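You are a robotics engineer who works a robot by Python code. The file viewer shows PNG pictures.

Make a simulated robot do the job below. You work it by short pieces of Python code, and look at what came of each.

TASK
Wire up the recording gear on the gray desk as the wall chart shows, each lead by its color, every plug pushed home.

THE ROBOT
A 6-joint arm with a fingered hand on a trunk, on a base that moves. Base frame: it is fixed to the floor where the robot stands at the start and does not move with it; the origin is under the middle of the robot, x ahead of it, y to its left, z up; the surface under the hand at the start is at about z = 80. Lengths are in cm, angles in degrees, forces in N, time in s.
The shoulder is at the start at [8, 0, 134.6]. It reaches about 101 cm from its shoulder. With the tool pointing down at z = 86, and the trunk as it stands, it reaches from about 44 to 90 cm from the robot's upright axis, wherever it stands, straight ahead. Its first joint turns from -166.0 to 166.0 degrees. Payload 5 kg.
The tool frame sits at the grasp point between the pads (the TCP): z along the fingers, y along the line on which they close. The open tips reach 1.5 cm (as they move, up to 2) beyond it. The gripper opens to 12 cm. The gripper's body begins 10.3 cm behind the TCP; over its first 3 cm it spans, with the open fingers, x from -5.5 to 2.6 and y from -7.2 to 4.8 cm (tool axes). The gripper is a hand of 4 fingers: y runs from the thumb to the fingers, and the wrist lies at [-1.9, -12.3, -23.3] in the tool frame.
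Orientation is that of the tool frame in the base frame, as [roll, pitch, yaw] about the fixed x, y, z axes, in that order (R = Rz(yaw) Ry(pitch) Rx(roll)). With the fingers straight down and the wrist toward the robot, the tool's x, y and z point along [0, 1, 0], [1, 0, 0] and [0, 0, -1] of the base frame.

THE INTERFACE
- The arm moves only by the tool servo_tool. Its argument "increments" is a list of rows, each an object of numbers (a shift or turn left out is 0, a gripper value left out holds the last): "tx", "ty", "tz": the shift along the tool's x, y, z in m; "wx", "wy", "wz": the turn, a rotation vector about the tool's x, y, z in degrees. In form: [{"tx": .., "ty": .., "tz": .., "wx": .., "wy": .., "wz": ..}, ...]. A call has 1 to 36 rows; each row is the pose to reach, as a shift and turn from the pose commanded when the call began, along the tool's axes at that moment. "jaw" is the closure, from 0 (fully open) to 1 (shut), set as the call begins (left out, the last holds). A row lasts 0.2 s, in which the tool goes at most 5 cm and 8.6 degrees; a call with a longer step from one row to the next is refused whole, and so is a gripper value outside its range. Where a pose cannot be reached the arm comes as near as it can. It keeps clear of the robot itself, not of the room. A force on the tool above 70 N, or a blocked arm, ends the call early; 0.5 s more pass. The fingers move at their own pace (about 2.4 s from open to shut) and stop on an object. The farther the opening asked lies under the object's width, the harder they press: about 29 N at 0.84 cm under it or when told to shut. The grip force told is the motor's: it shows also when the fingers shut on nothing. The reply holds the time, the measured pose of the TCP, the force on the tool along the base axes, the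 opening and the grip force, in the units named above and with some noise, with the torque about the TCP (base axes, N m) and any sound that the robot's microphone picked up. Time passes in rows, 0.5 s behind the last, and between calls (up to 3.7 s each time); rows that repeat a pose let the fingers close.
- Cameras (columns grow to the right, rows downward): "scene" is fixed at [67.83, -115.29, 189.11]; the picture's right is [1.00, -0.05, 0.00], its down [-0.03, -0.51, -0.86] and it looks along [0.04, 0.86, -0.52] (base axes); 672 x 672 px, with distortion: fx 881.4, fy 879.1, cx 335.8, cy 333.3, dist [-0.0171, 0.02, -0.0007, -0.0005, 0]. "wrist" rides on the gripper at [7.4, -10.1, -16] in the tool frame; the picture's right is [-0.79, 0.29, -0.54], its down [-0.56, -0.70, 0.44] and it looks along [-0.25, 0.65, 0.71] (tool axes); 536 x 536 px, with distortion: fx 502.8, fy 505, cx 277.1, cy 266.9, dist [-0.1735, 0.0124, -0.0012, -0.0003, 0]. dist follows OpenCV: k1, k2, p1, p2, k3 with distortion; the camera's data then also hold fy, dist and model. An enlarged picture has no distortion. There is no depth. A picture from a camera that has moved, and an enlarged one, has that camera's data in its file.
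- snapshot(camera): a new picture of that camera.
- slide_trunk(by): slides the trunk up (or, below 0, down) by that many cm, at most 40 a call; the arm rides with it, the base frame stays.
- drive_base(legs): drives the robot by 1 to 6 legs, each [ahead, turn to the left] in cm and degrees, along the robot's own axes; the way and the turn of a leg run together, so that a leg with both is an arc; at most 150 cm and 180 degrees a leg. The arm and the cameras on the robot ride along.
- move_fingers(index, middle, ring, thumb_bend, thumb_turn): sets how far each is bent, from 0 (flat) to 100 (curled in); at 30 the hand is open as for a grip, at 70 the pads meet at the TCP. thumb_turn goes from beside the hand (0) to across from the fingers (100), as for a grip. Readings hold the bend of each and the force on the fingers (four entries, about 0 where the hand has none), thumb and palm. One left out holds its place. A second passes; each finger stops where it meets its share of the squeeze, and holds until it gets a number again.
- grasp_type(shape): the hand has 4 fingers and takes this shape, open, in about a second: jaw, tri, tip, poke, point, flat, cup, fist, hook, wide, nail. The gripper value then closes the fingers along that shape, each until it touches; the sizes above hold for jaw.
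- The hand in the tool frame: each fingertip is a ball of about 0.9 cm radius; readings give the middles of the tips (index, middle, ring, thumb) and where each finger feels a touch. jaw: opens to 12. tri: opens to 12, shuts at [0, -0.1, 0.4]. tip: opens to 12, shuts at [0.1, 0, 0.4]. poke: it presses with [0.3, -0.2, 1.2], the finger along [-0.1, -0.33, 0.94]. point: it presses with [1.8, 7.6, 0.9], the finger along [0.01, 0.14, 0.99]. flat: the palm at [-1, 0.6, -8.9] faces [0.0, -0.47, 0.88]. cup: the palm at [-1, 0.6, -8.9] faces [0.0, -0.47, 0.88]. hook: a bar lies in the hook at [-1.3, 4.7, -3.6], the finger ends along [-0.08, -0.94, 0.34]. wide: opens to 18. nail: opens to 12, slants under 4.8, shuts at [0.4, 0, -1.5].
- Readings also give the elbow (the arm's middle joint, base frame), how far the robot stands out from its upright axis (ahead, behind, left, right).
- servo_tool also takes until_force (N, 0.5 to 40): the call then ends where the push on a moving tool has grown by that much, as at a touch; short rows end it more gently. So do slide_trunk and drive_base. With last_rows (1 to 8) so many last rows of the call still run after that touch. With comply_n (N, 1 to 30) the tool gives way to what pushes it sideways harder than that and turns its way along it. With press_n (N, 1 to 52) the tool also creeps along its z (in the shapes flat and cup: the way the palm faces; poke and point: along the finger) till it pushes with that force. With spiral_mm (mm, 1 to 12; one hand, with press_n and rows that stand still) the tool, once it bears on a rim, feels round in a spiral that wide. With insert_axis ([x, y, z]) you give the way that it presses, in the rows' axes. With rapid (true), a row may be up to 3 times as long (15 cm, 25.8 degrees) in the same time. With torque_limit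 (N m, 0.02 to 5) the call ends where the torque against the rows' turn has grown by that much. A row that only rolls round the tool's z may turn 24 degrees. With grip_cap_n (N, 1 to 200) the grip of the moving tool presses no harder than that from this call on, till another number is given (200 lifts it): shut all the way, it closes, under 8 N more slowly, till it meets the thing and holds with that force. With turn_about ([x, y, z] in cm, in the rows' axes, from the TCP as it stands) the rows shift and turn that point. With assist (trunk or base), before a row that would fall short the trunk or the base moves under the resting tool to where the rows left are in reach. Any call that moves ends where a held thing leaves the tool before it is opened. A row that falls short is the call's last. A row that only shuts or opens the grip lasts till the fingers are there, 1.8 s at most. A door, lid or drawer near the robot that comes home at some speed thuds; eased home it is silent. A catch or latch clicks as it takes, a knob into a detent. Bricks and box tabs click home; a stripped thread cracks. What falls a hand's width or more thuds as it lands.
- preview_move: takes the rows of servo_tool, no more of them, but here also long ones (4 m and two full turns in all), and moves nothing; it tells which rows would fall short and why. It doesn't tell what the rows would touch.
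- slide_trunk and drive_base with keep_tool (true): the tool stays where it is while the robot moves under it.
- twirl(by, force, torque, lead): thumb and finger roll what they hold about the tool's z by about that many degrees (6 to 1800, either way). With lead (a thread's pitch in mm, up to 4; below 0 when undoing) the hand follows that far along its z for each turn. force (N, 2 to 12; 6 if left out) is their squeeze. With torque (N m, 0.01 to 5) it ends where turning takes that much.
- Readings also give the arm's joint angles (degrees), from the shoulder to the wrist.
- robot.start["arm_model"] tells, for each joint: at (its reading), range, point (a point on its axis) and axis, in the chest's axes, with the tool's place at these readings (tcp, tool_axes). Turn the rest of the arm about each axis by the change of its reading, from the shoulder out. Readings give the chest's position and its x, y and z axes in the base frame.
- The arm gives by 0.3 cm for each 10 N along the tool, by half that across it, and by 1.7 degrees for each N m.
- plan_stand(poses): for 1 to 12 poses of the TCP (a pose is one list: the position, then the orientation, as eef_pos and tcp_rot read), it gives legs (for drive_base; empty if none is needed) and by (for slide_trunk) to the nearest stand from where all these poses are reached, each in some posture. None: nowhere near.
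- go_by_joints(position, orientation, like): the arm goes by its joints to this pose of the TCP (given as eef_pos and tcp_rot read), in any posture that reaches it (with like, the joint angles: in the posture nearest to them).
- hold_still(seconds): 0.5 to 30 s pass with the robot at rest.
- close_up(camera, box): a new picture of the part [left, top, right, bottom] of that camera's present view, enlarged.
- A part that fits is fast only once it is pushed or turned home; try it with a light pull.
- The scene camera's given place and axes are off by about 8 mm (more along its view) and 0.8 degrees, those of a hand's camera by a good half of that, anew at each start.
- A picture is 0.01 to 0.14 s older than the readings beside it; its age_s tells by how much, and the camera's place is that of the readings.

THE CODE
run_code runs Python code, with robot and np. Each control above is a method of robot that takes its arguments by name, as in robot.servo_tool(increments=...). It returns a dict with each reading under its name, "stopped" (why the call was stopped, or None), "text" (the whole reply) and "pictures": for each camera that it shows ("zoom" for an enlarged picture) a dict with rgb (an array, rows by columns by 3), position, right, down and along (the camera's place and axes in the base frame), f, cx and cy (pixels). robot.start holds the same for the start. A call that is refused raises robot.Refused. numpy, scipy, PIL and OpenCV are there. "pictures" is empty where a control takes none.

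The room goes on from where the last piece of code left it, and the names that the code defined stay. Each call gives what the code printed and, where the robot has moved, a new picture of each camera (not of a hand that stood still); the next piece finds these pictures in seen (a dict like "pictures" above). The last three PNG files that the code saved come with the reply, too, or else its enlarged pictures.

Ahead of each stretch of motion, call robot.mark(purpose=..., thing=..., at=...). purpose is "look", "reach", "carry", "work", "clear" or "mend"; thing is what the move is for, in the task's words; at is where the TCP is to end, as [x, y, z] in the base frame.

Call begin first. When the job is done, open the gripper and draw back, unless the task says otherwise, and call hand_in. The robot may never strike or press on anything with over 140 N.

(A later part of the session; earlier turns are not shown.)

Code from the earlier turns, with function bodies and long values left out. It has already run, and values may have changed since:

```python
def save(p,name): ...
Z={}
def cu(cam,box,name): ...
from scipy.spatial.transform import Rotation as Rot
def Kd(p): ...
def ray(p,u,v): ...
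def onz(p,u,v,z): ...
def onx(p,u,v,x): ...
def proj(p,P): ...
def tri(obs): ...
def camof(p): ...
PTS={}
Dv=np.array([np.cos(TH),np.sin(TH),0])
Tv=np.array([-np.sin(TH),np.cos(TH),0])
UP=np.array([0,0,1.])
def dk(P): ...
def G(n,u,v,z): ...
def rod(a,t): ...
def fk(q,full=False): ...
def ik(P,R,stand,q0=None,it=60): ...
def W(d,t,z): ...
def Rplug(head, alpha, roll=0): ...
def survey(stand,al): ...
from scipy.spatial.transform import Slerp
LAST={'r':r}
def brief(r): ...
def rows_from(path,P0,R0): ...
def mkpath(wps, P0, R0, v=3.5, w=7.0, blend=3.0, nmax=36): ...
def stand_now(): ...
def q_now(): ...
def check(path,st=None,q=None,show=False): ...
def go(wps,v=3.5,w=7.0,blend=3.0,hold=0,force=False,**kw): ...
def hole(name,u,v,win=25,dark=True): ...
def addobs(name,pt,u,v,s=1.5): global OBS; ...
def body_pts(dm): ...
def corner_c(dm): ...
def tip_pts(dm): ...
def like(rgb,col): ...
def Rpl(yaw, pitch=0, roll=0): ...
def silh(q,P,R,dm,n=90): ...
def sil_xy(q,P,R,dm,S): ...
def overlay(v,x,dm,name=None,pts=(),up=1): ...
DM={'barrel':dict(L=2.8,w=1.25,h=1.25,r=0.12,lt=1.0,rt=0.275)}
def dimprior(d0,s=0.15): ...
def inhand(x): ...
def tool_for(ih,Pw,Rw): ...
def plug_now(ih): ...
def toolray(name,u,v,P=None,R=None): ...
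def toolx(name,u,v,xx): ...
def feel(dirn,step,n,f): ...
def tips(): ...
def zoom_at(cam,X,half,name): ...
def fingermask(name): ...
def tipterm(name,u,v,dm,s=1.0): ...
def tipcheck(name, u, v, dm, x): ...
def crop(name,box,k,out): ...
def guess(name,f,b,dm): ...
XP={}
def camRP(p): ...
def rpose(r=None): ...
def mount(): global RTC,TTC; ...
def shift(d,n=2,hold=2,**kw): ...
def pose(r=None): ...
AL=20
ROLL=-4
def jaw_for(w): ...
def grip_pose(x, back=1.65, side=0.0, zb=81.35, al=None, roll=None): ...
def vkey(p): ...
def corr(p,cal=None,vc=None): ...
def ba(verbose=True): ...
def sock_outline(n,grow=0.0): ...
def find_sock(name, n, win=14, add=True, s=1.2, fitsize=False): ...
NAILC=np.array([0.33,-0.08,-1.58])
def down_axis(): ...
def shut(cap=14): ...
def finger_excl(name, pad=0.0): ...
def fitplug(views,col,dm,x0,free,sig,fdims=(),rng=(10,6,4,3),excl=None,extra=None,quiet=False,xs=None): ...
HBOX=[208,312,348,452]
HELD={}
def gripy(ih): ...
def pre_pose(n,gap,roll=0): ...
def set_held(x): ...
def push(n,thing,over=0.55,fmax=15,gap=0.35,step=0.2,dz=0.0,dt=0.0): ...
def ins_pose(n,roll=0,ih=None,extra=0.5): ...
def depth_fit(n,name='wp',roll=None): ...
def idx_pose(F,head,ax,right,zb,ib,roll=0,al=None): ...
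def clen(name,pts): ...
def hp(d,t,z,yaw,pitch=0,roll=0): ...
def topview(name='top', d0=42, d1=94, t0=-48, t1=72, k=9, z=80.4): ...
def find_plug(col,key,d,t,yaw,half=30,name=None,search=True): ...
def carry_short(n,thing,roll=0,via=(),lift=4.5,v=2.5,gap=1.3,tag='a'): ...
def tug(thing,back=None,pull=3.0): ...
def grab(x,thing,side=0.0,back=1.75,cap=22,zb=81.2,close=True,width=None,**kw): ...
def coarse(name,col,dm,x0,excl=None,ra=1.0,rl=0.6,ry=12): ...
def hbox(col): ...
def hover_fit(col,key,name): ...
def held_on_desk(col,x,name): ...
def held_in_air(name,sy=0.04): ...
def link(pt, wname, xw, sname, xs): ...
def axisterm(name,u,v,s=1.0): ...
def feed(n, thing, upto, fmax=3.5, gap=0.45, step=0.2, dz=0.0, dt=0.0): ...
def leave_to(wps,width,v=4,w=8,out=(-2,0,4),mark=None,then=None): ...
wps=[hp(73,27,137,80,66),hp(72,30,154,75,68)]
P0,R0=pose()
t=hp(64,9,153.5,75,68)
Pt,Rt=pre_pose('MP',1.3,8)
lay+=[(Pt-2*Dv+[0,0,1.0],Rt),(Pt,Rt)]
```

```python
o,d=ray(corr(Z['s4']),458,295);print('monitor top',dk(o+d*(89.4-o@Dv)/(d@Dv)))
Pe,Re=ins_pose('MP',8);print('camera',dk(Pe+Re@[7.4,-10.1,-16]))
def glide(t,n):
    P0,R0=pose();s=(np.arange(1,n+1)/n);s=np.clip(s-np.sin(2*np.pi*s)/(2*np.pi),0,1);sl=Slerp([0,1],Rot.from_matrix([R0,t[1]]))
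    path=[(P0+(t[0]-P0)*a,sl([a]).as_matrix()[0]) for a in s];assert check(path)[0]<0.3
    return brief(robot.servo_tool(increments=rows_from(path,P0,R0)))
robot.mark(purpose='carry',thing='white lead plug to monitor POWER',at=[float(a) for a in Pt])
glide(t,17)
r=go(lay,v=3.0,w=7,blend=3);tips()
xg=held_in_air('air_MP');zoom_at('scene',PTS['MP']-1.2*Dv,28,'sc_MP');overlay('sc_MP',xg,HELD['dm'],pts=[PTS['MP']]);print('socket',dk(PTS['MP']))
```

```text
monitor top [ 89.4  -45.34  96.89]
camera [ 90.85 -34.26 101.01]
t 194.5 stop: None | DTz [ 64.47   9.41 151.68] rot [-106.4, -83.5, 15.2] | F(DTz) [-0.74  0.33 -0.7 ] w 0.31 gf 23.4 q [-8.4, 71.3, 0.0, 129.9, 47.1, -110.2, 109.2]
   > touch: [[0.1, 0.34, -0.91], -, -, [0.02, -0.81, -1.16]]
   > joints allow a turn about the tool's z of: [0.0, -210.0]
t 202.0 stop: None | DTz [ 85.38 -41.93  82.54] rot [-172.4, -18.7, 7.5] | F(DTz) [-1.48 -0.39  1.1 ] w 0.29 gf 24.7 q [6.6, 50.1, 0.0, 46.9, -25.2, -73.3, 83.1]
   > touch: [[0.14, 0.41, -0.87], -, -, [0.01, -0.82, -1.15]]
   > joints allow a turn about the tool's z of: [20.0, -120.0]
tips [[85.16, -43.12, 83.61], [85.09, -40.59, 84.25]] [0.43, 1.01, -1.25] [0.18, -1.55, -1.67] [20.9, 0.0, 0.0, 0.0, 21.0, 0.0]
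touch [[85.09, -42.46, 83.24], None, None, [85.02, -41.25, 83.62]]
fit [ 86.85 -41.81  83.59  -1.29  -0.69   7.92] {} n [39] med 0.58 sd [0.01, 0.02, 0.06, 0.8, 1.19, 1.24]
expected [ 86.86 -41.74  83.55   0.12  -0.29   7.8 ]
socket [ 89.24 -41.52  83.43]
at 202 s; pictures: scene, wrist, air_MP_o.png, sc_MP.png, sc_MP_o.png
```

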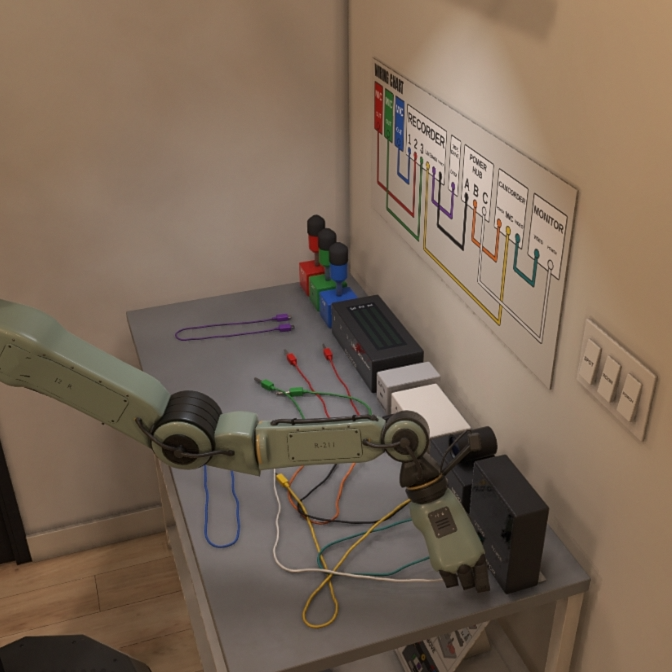

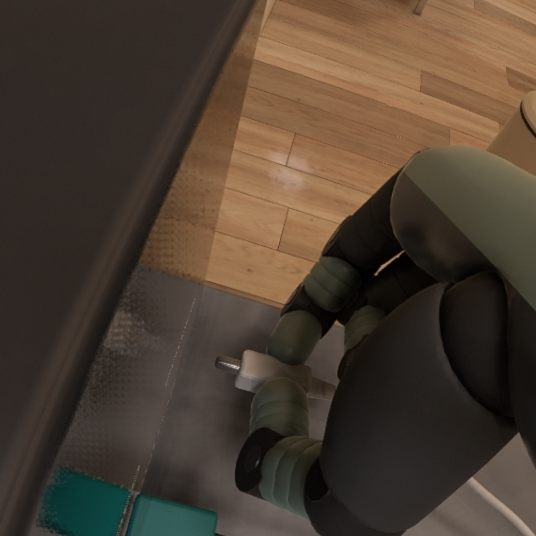

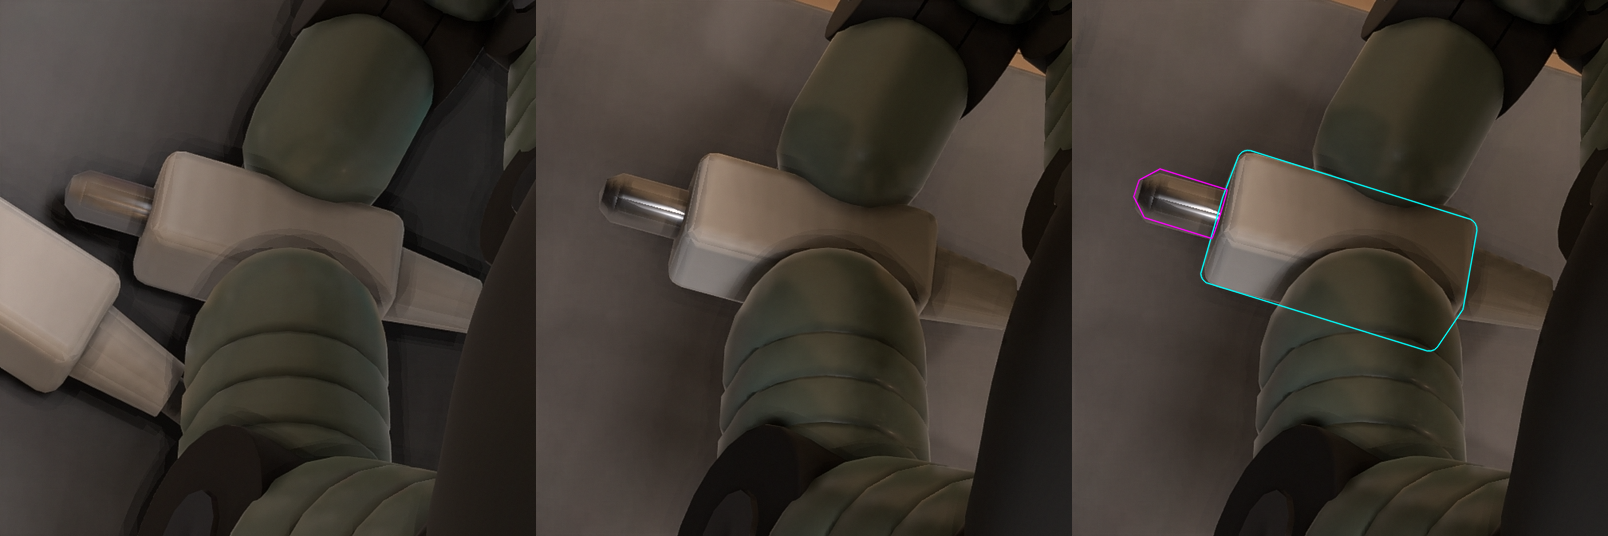

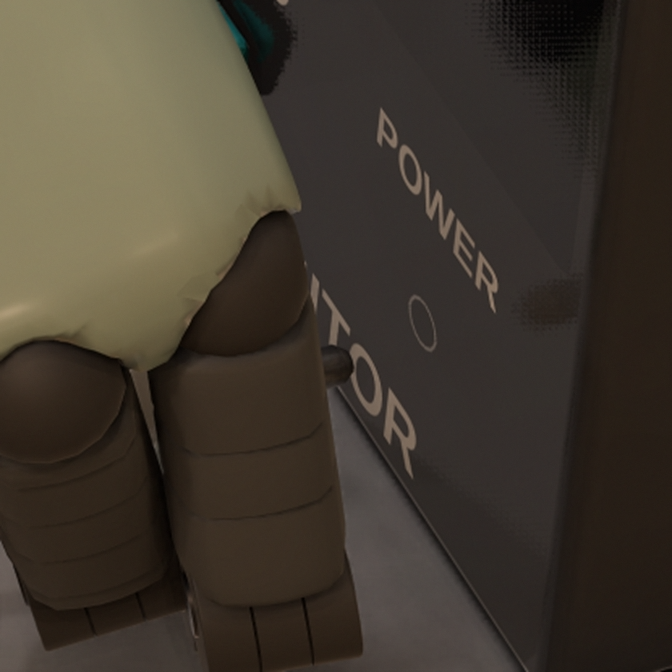

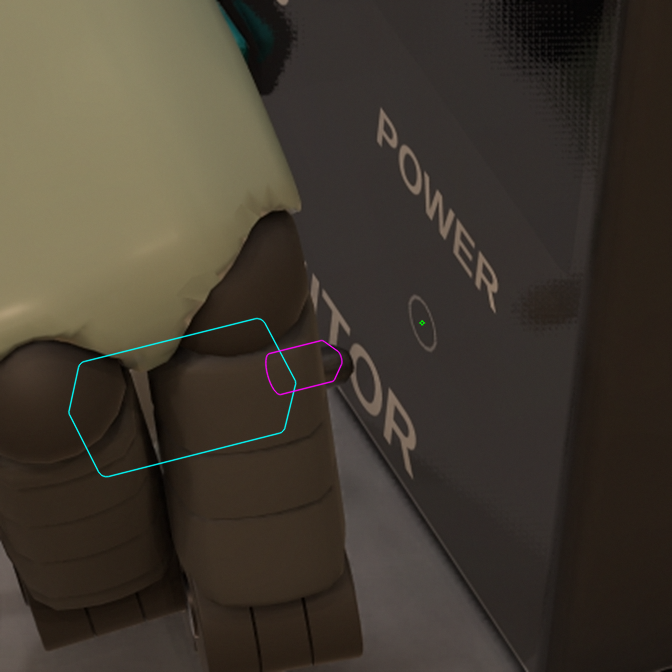

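```python
import inspect
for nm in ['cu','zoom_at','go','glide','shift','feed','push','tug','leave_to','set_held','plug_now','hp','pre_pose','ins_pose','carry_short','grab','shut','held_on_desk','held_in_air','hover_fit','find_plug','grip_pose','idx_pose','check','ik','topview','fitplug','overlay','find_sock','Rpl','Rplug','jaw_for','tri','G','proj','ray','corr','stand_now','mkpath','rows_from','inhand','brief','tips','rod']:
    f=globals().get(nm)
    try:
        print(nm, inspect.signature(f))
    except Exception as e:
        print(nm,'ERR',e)
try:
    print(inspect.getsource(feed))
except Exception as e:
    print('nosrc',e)
print(HELD)
print(plug_now())
```

```text
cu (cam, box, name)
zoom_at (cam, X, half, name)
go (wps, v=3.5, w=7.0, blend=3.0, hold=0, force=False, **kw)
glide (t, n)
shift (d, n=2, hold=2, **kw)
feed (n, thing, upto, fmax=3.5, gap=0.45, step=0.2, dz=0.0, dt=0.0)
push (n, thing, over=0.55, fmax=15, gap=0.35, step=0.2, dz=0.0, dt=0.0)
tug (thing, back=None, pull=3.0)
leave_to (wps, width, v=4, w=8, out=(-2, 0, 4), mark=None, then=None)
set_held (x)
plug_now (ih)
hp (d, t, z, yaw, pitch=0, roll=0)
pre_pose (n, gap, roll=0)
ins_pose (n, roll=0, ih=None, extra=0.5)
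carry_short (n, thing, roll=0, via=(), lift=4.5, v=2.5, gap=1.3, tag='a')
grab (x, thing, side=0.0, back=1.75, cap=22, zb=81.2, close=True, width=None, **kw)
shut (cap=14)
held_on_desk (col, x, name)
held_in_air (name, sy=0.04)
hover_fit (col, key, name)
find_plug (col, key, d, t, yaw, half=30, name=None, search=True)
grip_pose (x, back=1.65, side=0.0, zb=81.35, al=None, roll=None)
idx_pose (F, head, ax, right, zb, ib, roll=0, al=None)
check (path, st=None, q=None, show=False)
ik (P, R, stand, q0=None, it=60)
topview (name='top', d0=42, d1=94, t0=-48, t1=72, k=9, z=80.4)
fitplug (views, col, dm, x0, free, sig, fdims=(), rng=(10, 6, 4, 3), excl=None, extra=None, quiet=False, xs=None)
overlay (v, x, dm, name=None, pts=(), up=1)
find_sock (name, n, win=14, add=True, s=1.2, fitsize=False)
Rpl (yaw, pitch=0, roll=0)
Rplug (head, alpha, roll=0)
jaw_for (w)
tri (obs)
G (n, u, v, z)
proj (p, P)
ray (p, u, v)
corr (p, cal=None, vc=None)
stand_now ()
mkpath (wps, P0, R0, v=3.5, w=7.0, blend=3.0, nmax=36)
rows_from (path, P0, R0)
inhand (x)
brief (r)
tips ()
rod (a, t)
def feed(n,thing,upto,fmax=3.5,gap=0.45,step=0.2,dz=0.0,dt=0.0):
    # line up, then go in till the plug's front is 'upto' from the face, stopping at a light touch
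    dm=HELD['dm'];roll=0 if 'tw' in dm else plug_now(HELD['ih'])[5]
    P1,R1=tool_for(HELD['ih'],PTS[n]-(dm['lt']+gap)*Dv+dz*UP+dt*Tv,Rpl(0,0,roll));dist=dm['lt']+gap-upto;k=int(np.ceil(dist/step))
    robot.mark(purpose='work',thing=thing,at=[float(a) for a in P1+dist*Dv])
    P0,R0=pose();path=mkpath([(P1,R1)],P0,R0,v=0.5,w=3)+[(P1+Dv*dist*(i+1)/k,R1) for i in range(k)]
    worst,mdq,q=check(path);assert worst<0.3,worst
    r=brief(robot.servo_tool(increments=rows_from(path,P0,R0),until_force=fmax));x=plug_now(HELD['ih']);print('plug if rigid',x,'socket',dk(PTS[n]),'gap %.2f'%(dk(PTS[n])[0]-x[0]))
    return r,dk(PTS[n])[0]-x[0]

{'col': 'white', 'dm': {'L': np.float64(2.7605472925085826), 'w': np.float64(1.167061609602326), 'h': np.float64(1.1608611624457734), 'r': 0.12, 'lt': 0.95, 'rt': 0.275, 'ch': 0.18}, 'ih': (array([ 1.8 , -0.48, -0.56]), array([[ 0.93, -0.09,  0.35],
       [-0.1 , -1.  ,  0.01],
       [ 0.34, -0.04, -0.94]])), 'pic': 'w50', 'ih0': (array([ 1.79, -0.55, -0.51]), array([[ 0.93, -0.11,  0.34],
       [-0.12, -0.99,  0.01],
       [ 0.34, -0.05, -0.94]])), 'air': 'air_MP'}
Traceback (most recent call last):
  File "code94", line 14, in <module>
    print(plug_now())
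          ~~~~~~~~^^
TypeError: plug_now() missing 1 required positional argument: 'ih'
at 202 s; pictures: none, as the robot has not moved
```

```python
print(plug_now(HELD['ih']))
```

```text
[ 86.85 -41.81  83.59  -1.29  -0.69   7.92]
at 202 s; pictures: none, as the robot has not moved
```

```python
set_held([86.97,-41.79,83.52,-0.3,-0.4,7.8])
r,g=feed('MP','white lead, monitor POWER',0.35,fmax=4)
cu('wrist',HBOX,'wp');zoom_at('scene',PTS['MP']-1.2*Dv,28,'sc_MPb')
```

```text
t 204.6 stop: stopped in row 10: the force on the tool changed by as much as was asked; the commanded pose now lies on the row's line, as far along as the tool got | DTz [ 87.16 -41.6   82.45] rot [-172.4, -19.5, 7.6] | F(DTz) [0.3  0.64 0.8 ] w 0.23 gf 23.9 q [5.8, 53.2, 0.0, 40.3, -26.0, -69.8, 85.7]
   > touch: [[0.09, 0.38, -0.86], -, -, [0.15, -0.83, -1.08]]
   > joints allow a turn about the tool's z of: [10.0, -110.0]
   > stopped in row 10: the force on the tool changed by as much as was asked; the commanded pose now lies on the row's line, as far along as the tool got
plug if rigid [ 88.64 -41.41  83.48  -0.23   0.29   7.62] socket [ 89.24 -41.52  83.43] gap 0.59
at 205 s; pictures: scene, wrist, wp.png, sc_MPb.png
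```

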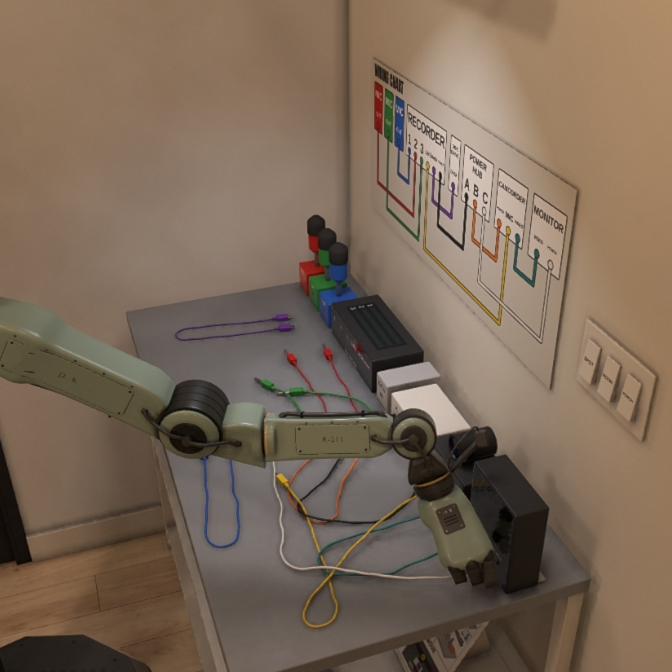

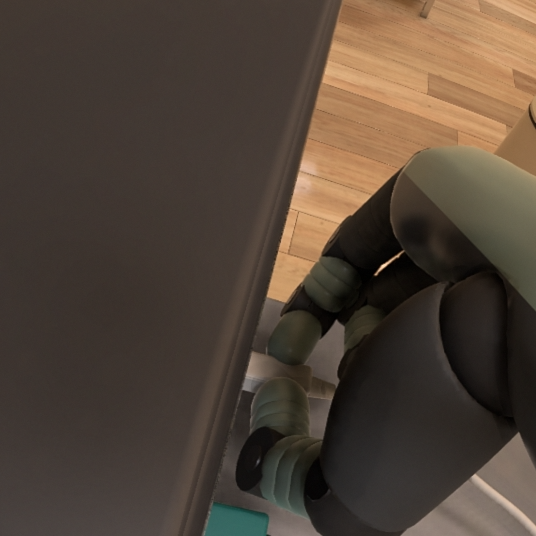

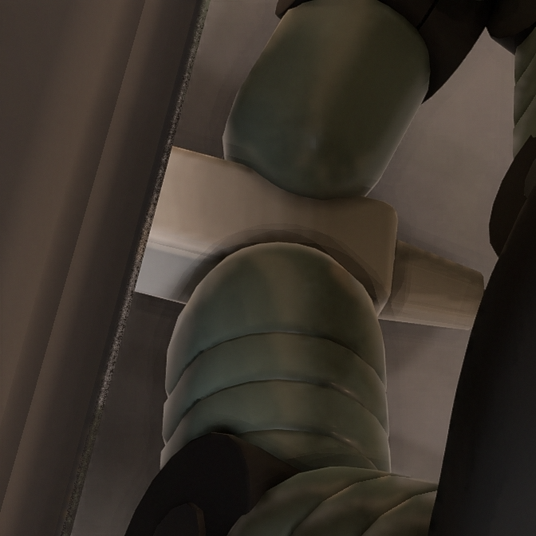

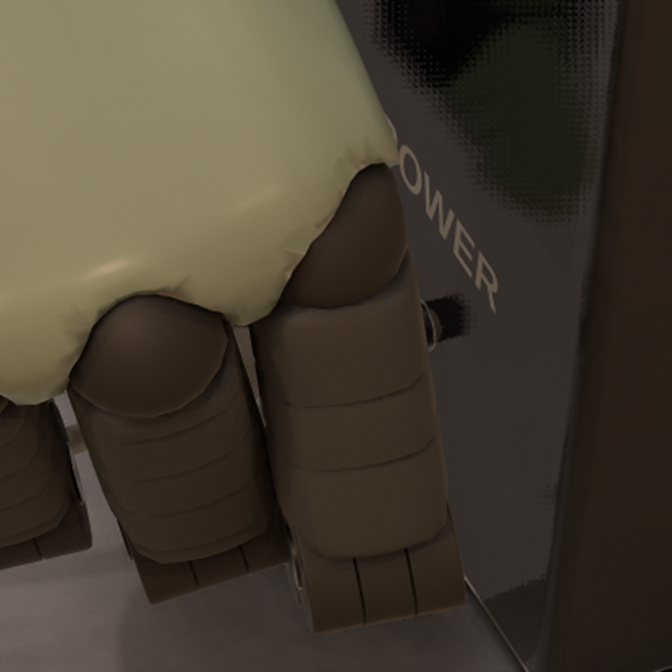

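```python
zoom_at('scene',PTS['MP']-0.3*Dv,12,'sc_MPc')
x=plug_now(HELD['ih']);print(x)
overlay('sc_MPc',x,HELD['dm'],pts=[PTS['MP']])
print(LAST['r']['text'])
```

```text
[ 88.64 -41.41  83.48  -0.23   0.29   7.62]
time_s: 204.6
eef_pos: [95.46, -14.63, 82.45]
tcp_rot: [-172.4, -19.5, 7.6]
ft_force: [0.1, 0.7, 0.8]
wrist_torque: [-0.02, 0.0, 0.03]
gripper_width: 0.23
gripper_force: 23.9
shape: nail
bend: [74.0, 100.0, 100.0, 48.0, 100.0]
finger forces: [22.3, 0.0, 0.0, 0.0, 23.3, 0.0]
fingertips: [[0.43, 1.01, -1.25], [-1.12, -0.32, -6.93], [-3.32, -0.59, -7.81], [0.23, -1.47, -1.65]]
touch: [[0.09, 0.38, -0.86], -, -, [0.15, -0.83, -1.08]]
joint angles: [5.8, 53.2, 0.0, 40.3, -26.0, -69.8, 85.7]
elbow: [50.22, -3.44, 106.76]
joints allow a turn about the tool's z of: [10.0, -110.0]
trunk travel left (down, up): [-56.1, 27.9]
robot x, y, heading: [7.48, -0.17, -0.1]
stands out: [89.4, 29.6, 33.8, 33.8]
chest position: [7.48, 0.01, 128.2]
chest axes: [[1.0, 0.0002, 0.0], [-0.0002, 1.0, -0.0001], [0.0, 0.0001, 1.0]]
stopped in row 10: the force on the tool changed by as much as was asked; the commanded pose now lies on the row's line, as far along as the tool got
at 205 s; pictures: sc_MPc.png, sc_MPc_o.png
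```

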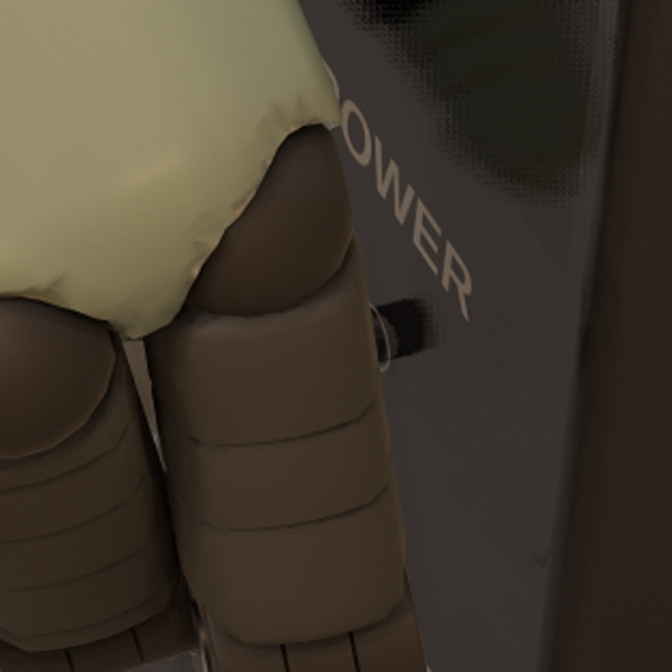

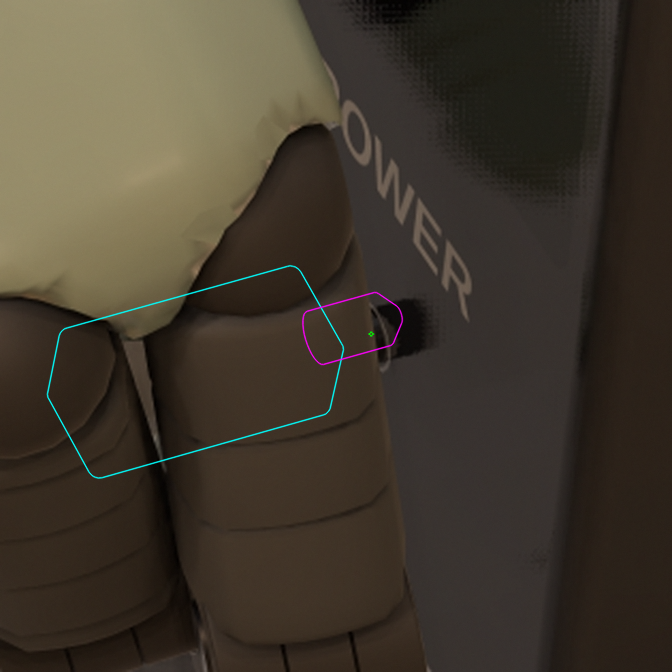

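```python
robot.mark(purpose='work',thing='white lead, monitor POWER',at=[float(a) for a in pose()[0]+0.6*Dv])
r=shift(1.5*Dv-0.06*Tv-0.03*UP,8,0,until_force=18);tips();print(plug_now(HELD['ih']))
cu('wrist',HBOX,'wp')
```

```text
t 207.1 stop: stopped in row 8: the force on the tool changed by as much as was asked; the commanded pose now lies on the row's line, as far along as the tool got | DTz [ 87.82 -41.67  82.28] rot [-172.4, -19.5, 7.6] | F(DTz) [-6.36  4.53  1.8 ] w 0.25 gf 23.7 q [5.6, 56.3, 0.0, 33.8, -26.7, -66.9, 87.6]
   > touch: [[0.25, 0.47, -0.95], -, -, [0.13, -0.79, -1.06]]
   > joints allow a turn about the tool's z of: [0.0, -110.0]
   > heard: snap
   > stopped in row 8: the force on the tool changed by as much as was asked; the commanded pose now lies on the row's line, as far along as the tool got
tips [[87.7, -42.82, 83.6], [87.29, -40.37, 84.13]] [0.43, 1.01, -1.25] [-0.14, -1.42, -1.7] [20.9, 0.1, 0.1, 0.0, 25.8, 0.1]
touch [[87.69, -42.23, 83.32], None, None, [87.69, -40.98, 83.54]]
[ 89.5  -41.48  83.52  -0.15   0.26   7.61]
at 207 s; pictures: scene, wrist, wp.png
```

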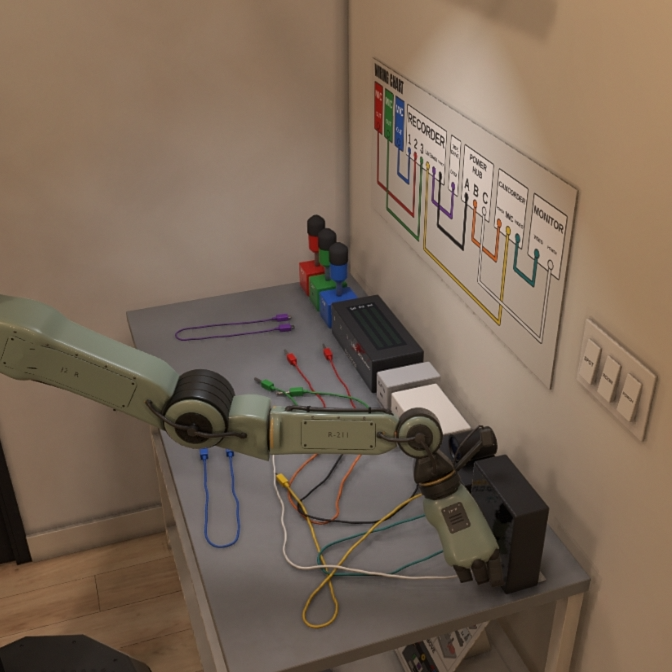

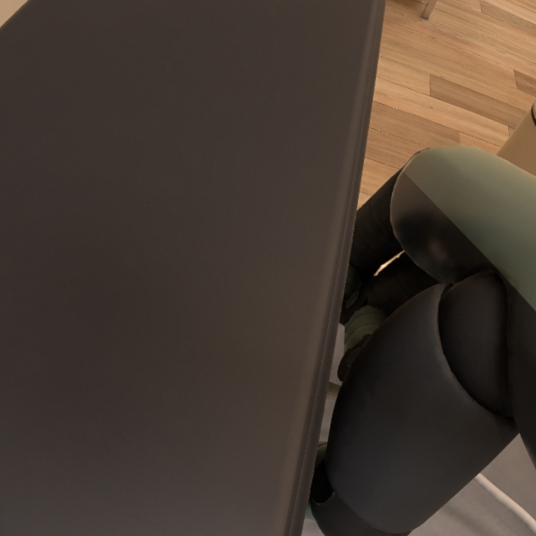

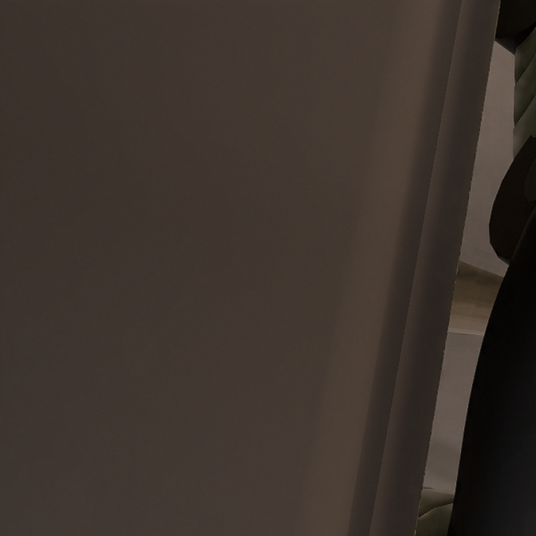

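```python
r=tug('white lead');tips();print(plug_now(HELD['ih']))
```

```text
t 208.2 stop: None | DTz [ 87.76 -41.68  82.58] rot [-172.4, -19.5, 7.6] | F(DTz) [4.49 0.   0.  ] w 0.22 gf 23.9 q [5.6, 55.1, 0.0, 36.5, -26.4, -68.2, 86.9]
   > mean force: [3.82, 2.46, -0.22]
   > touch: [[0.21, 0.45, -0.94], -, -, [-0.07, -0.76, -1.12]]
   > joints allow a turn about the tool's z of: [10.0, -110.0]
tips [[87.55, -42.75, 83.7], [87.3, -40.33, 84.28]] [0.43, 1.01, -1.25] [0.02, -1.41, -1.69] [22.5, 0.0, 0.1, 0.0, 23.1, 0.0]
touch [[87.52, -42.14, 83.41], None, None, [87.34, -40.92, 83.64]]
[ 89.36 -41.41  83.63  -0.18   0.31   7.67]
at 208 s; pictures: scene, wrist
```

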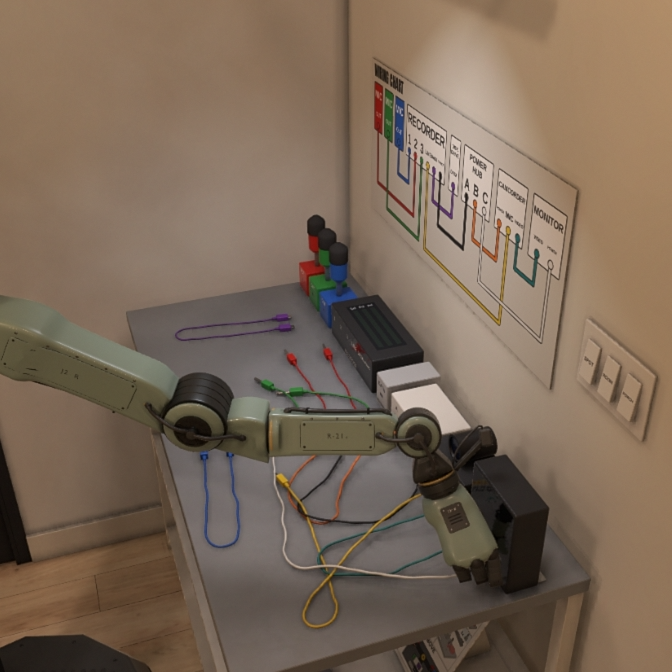

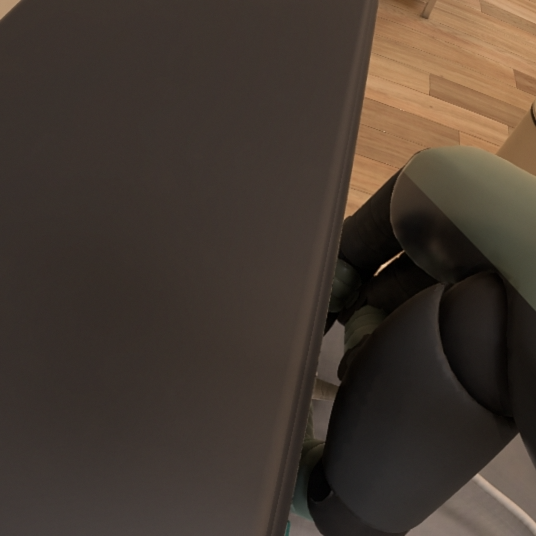

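```python
Ph,Rh=grip_pose(np.array([85.5,-13.5,80.55,25,0,0]),back=3.5,zb=88.0,roll=0)
print(dk(Ph))
Pm=W(80,-32,89);Rm=Rplug(8,AL,3)
r=leave_to([(Pm,Rm),(Ph,Rh)],2.0,mark='black lead')
topview()
zoom_at('scene',W(80,-17,80.5),75,'s_k2')
```

```text
[ 82.57 -14.95  86.4 ]
t 210.1 stop: None | DTz [ 87.75 -41.59  82.43] rot [-172.3, -19.4, 7.4] | F(DTz) [-0.03 -0.1  -0.8 ] w 2.29 gf 0.0 q [5.6, 55.2, 0.0, 36.3, -26.4, -68.3, 86.9]
   > mean force: [0.3, 0.52, -0.16]
   > joints allow a turn about the tool's z of: [10.0, -110.0]
t 212.9 stop: None | DTz [ 82.33 -15.06  86.43] rot [-179.9, -19.9, 41.7] | F(DTz) [-0.4 -0.3  0.1] w 2.17 gf 0.0 q [-13.0, 27.6, 0.0, 92.5, -23.4, -85.5, 62.5]
   > joints allow a turn about the tool's z of: [70.0, -190.0]
at 213 s; pictures: scene, wrist, top.png, s_k2.png
```

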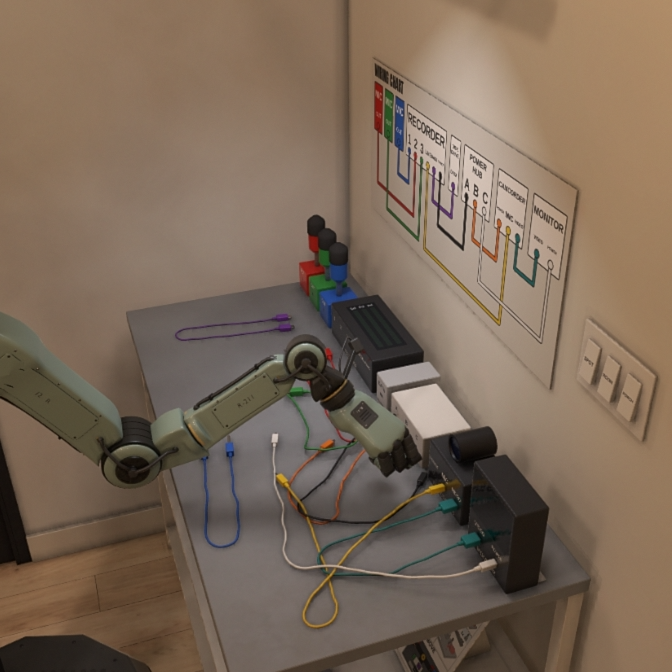

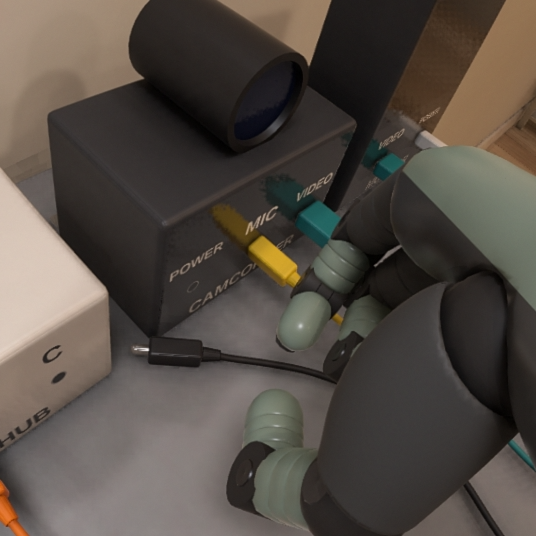

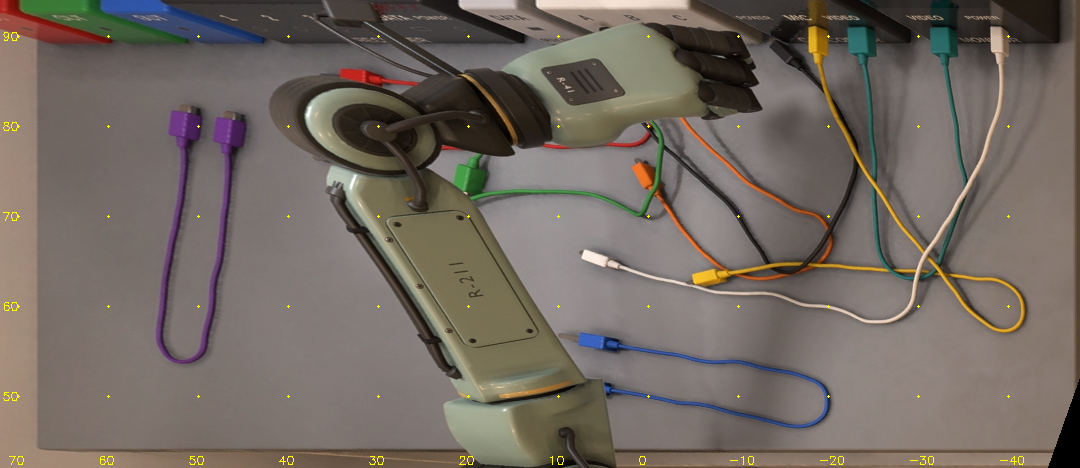

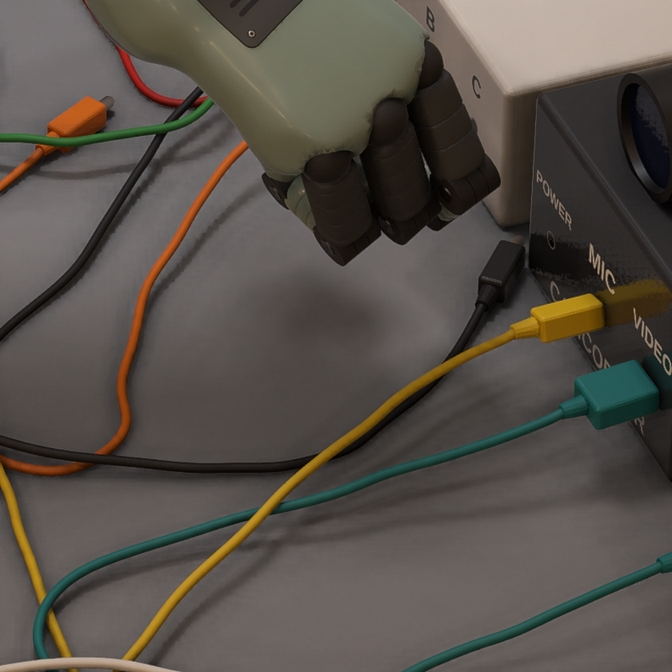

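```python
zoom_at('wrist',W(87.6,-15.3,80.5),95,'w_k2');zoom_at('scene',W(87.6,-15.3,80.5),28,'s_k2')
dm=DM['barrel']
x=coarse('w_k2','black',dm,np.array([88.6,-14.4,80.55,47,0,0]))
print(x)
x,_=fitplug(['w_k2'],'black',dm,x,[0,1,3],[.5,.5,6],rng=(10,6,3));XP['k2']=x
overlay('w_k2',x,dm);overlay('s_k2',x,dm)
zoom_at('scene',W(65,-14,80.5),45,'s_x')
```

```text
[ 88.94 -14.33  80.55  47.     0.     0.  ]
fit [ 88.92 -14.37  80.55  45.82   0.     0.  ] {} n [78] med 0.23 sd [0.01, 0.01, 0.49]
at 213 s; pictures: w_k2_o.png, s_k2_o.png, s_x.png
```

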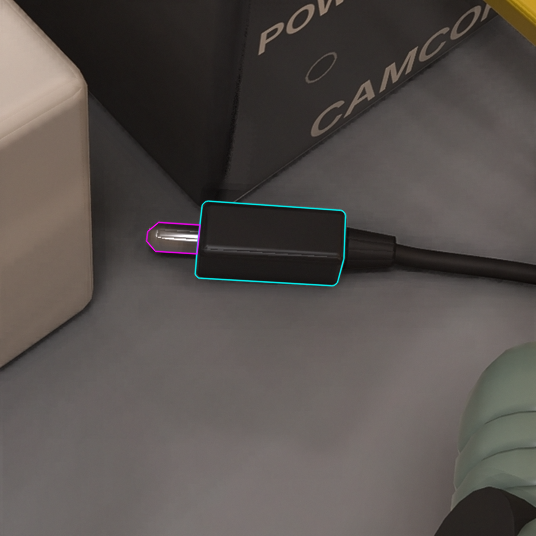

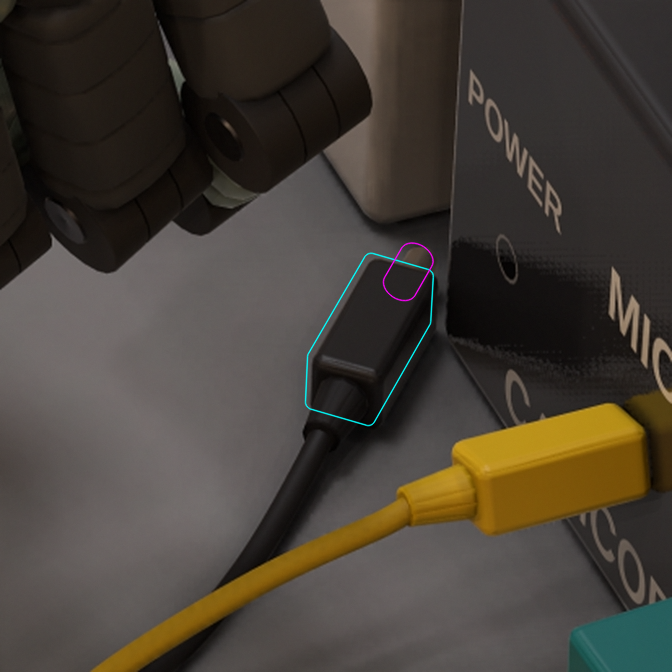

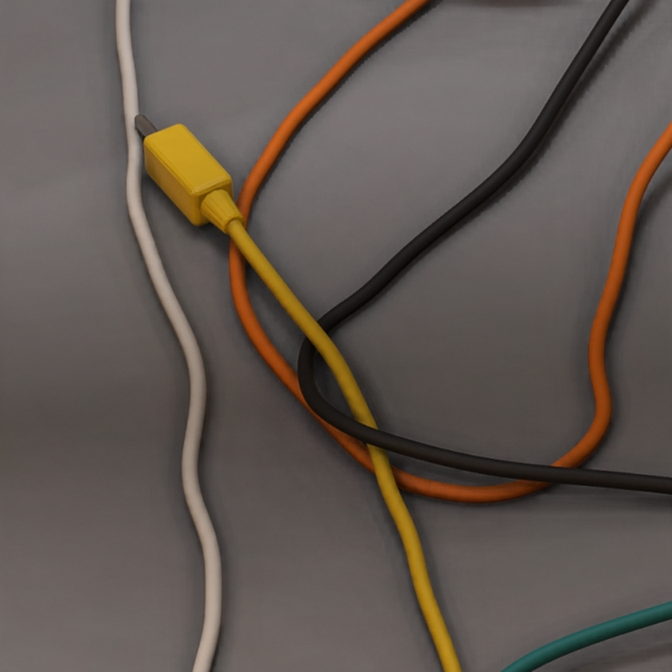

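```python
print(stand_now(),robot.start['arm_model'])
print(NAILC,AL,ROLL)
```

```text
(7.47, 0.02, np.float64(-0.005729577932209639), 128.14) {'at': [-37.2, 41.66, 0.0, 101.75, -22.89, -110.82, 22.68], 'range': [[-164.0, 164.0], [-66.0, 124.0], [0.0, 0.0], [2.0, 147.0], [-164.0, 164.0], [-115.0, 115.0], [-172.0, 172.0]], 'point': [[7.99, -0.02, 10.51], [7.99, -0.02, 0.01], [14.46, 4.89, -9.12], [31.85, 18.09, -27.83], [39.49, 23.89, -21.4], [50.46, 32.22, -2.84], [54.68, 32.22, -8.43]], 'axis': [[0.0001, 0.0001, -1.0], [0.6045, -0.7966, 0.0], [0.0, 0.0, 0.0], [0.6045, -0.7966, 0.0], [0.4748, 0.3603, 0.803], [0.3081, -0.9227, 0.2318], [0.6018, 0.0004, -0.7986]], 'slides': [False, False, False, False, False, False, False], 'tcp': [62.76, 34.17, -26.14], 'tool_axes': [[-0.0002, 1.0, 0.0003], [1.0, 0.0002, 0.0], [0.0, 0.0003, -1.0]]}
[ 0.33 -0.08 -1.58] 20 -4
at 213 s; pictures: none, as the robot has not moved
```

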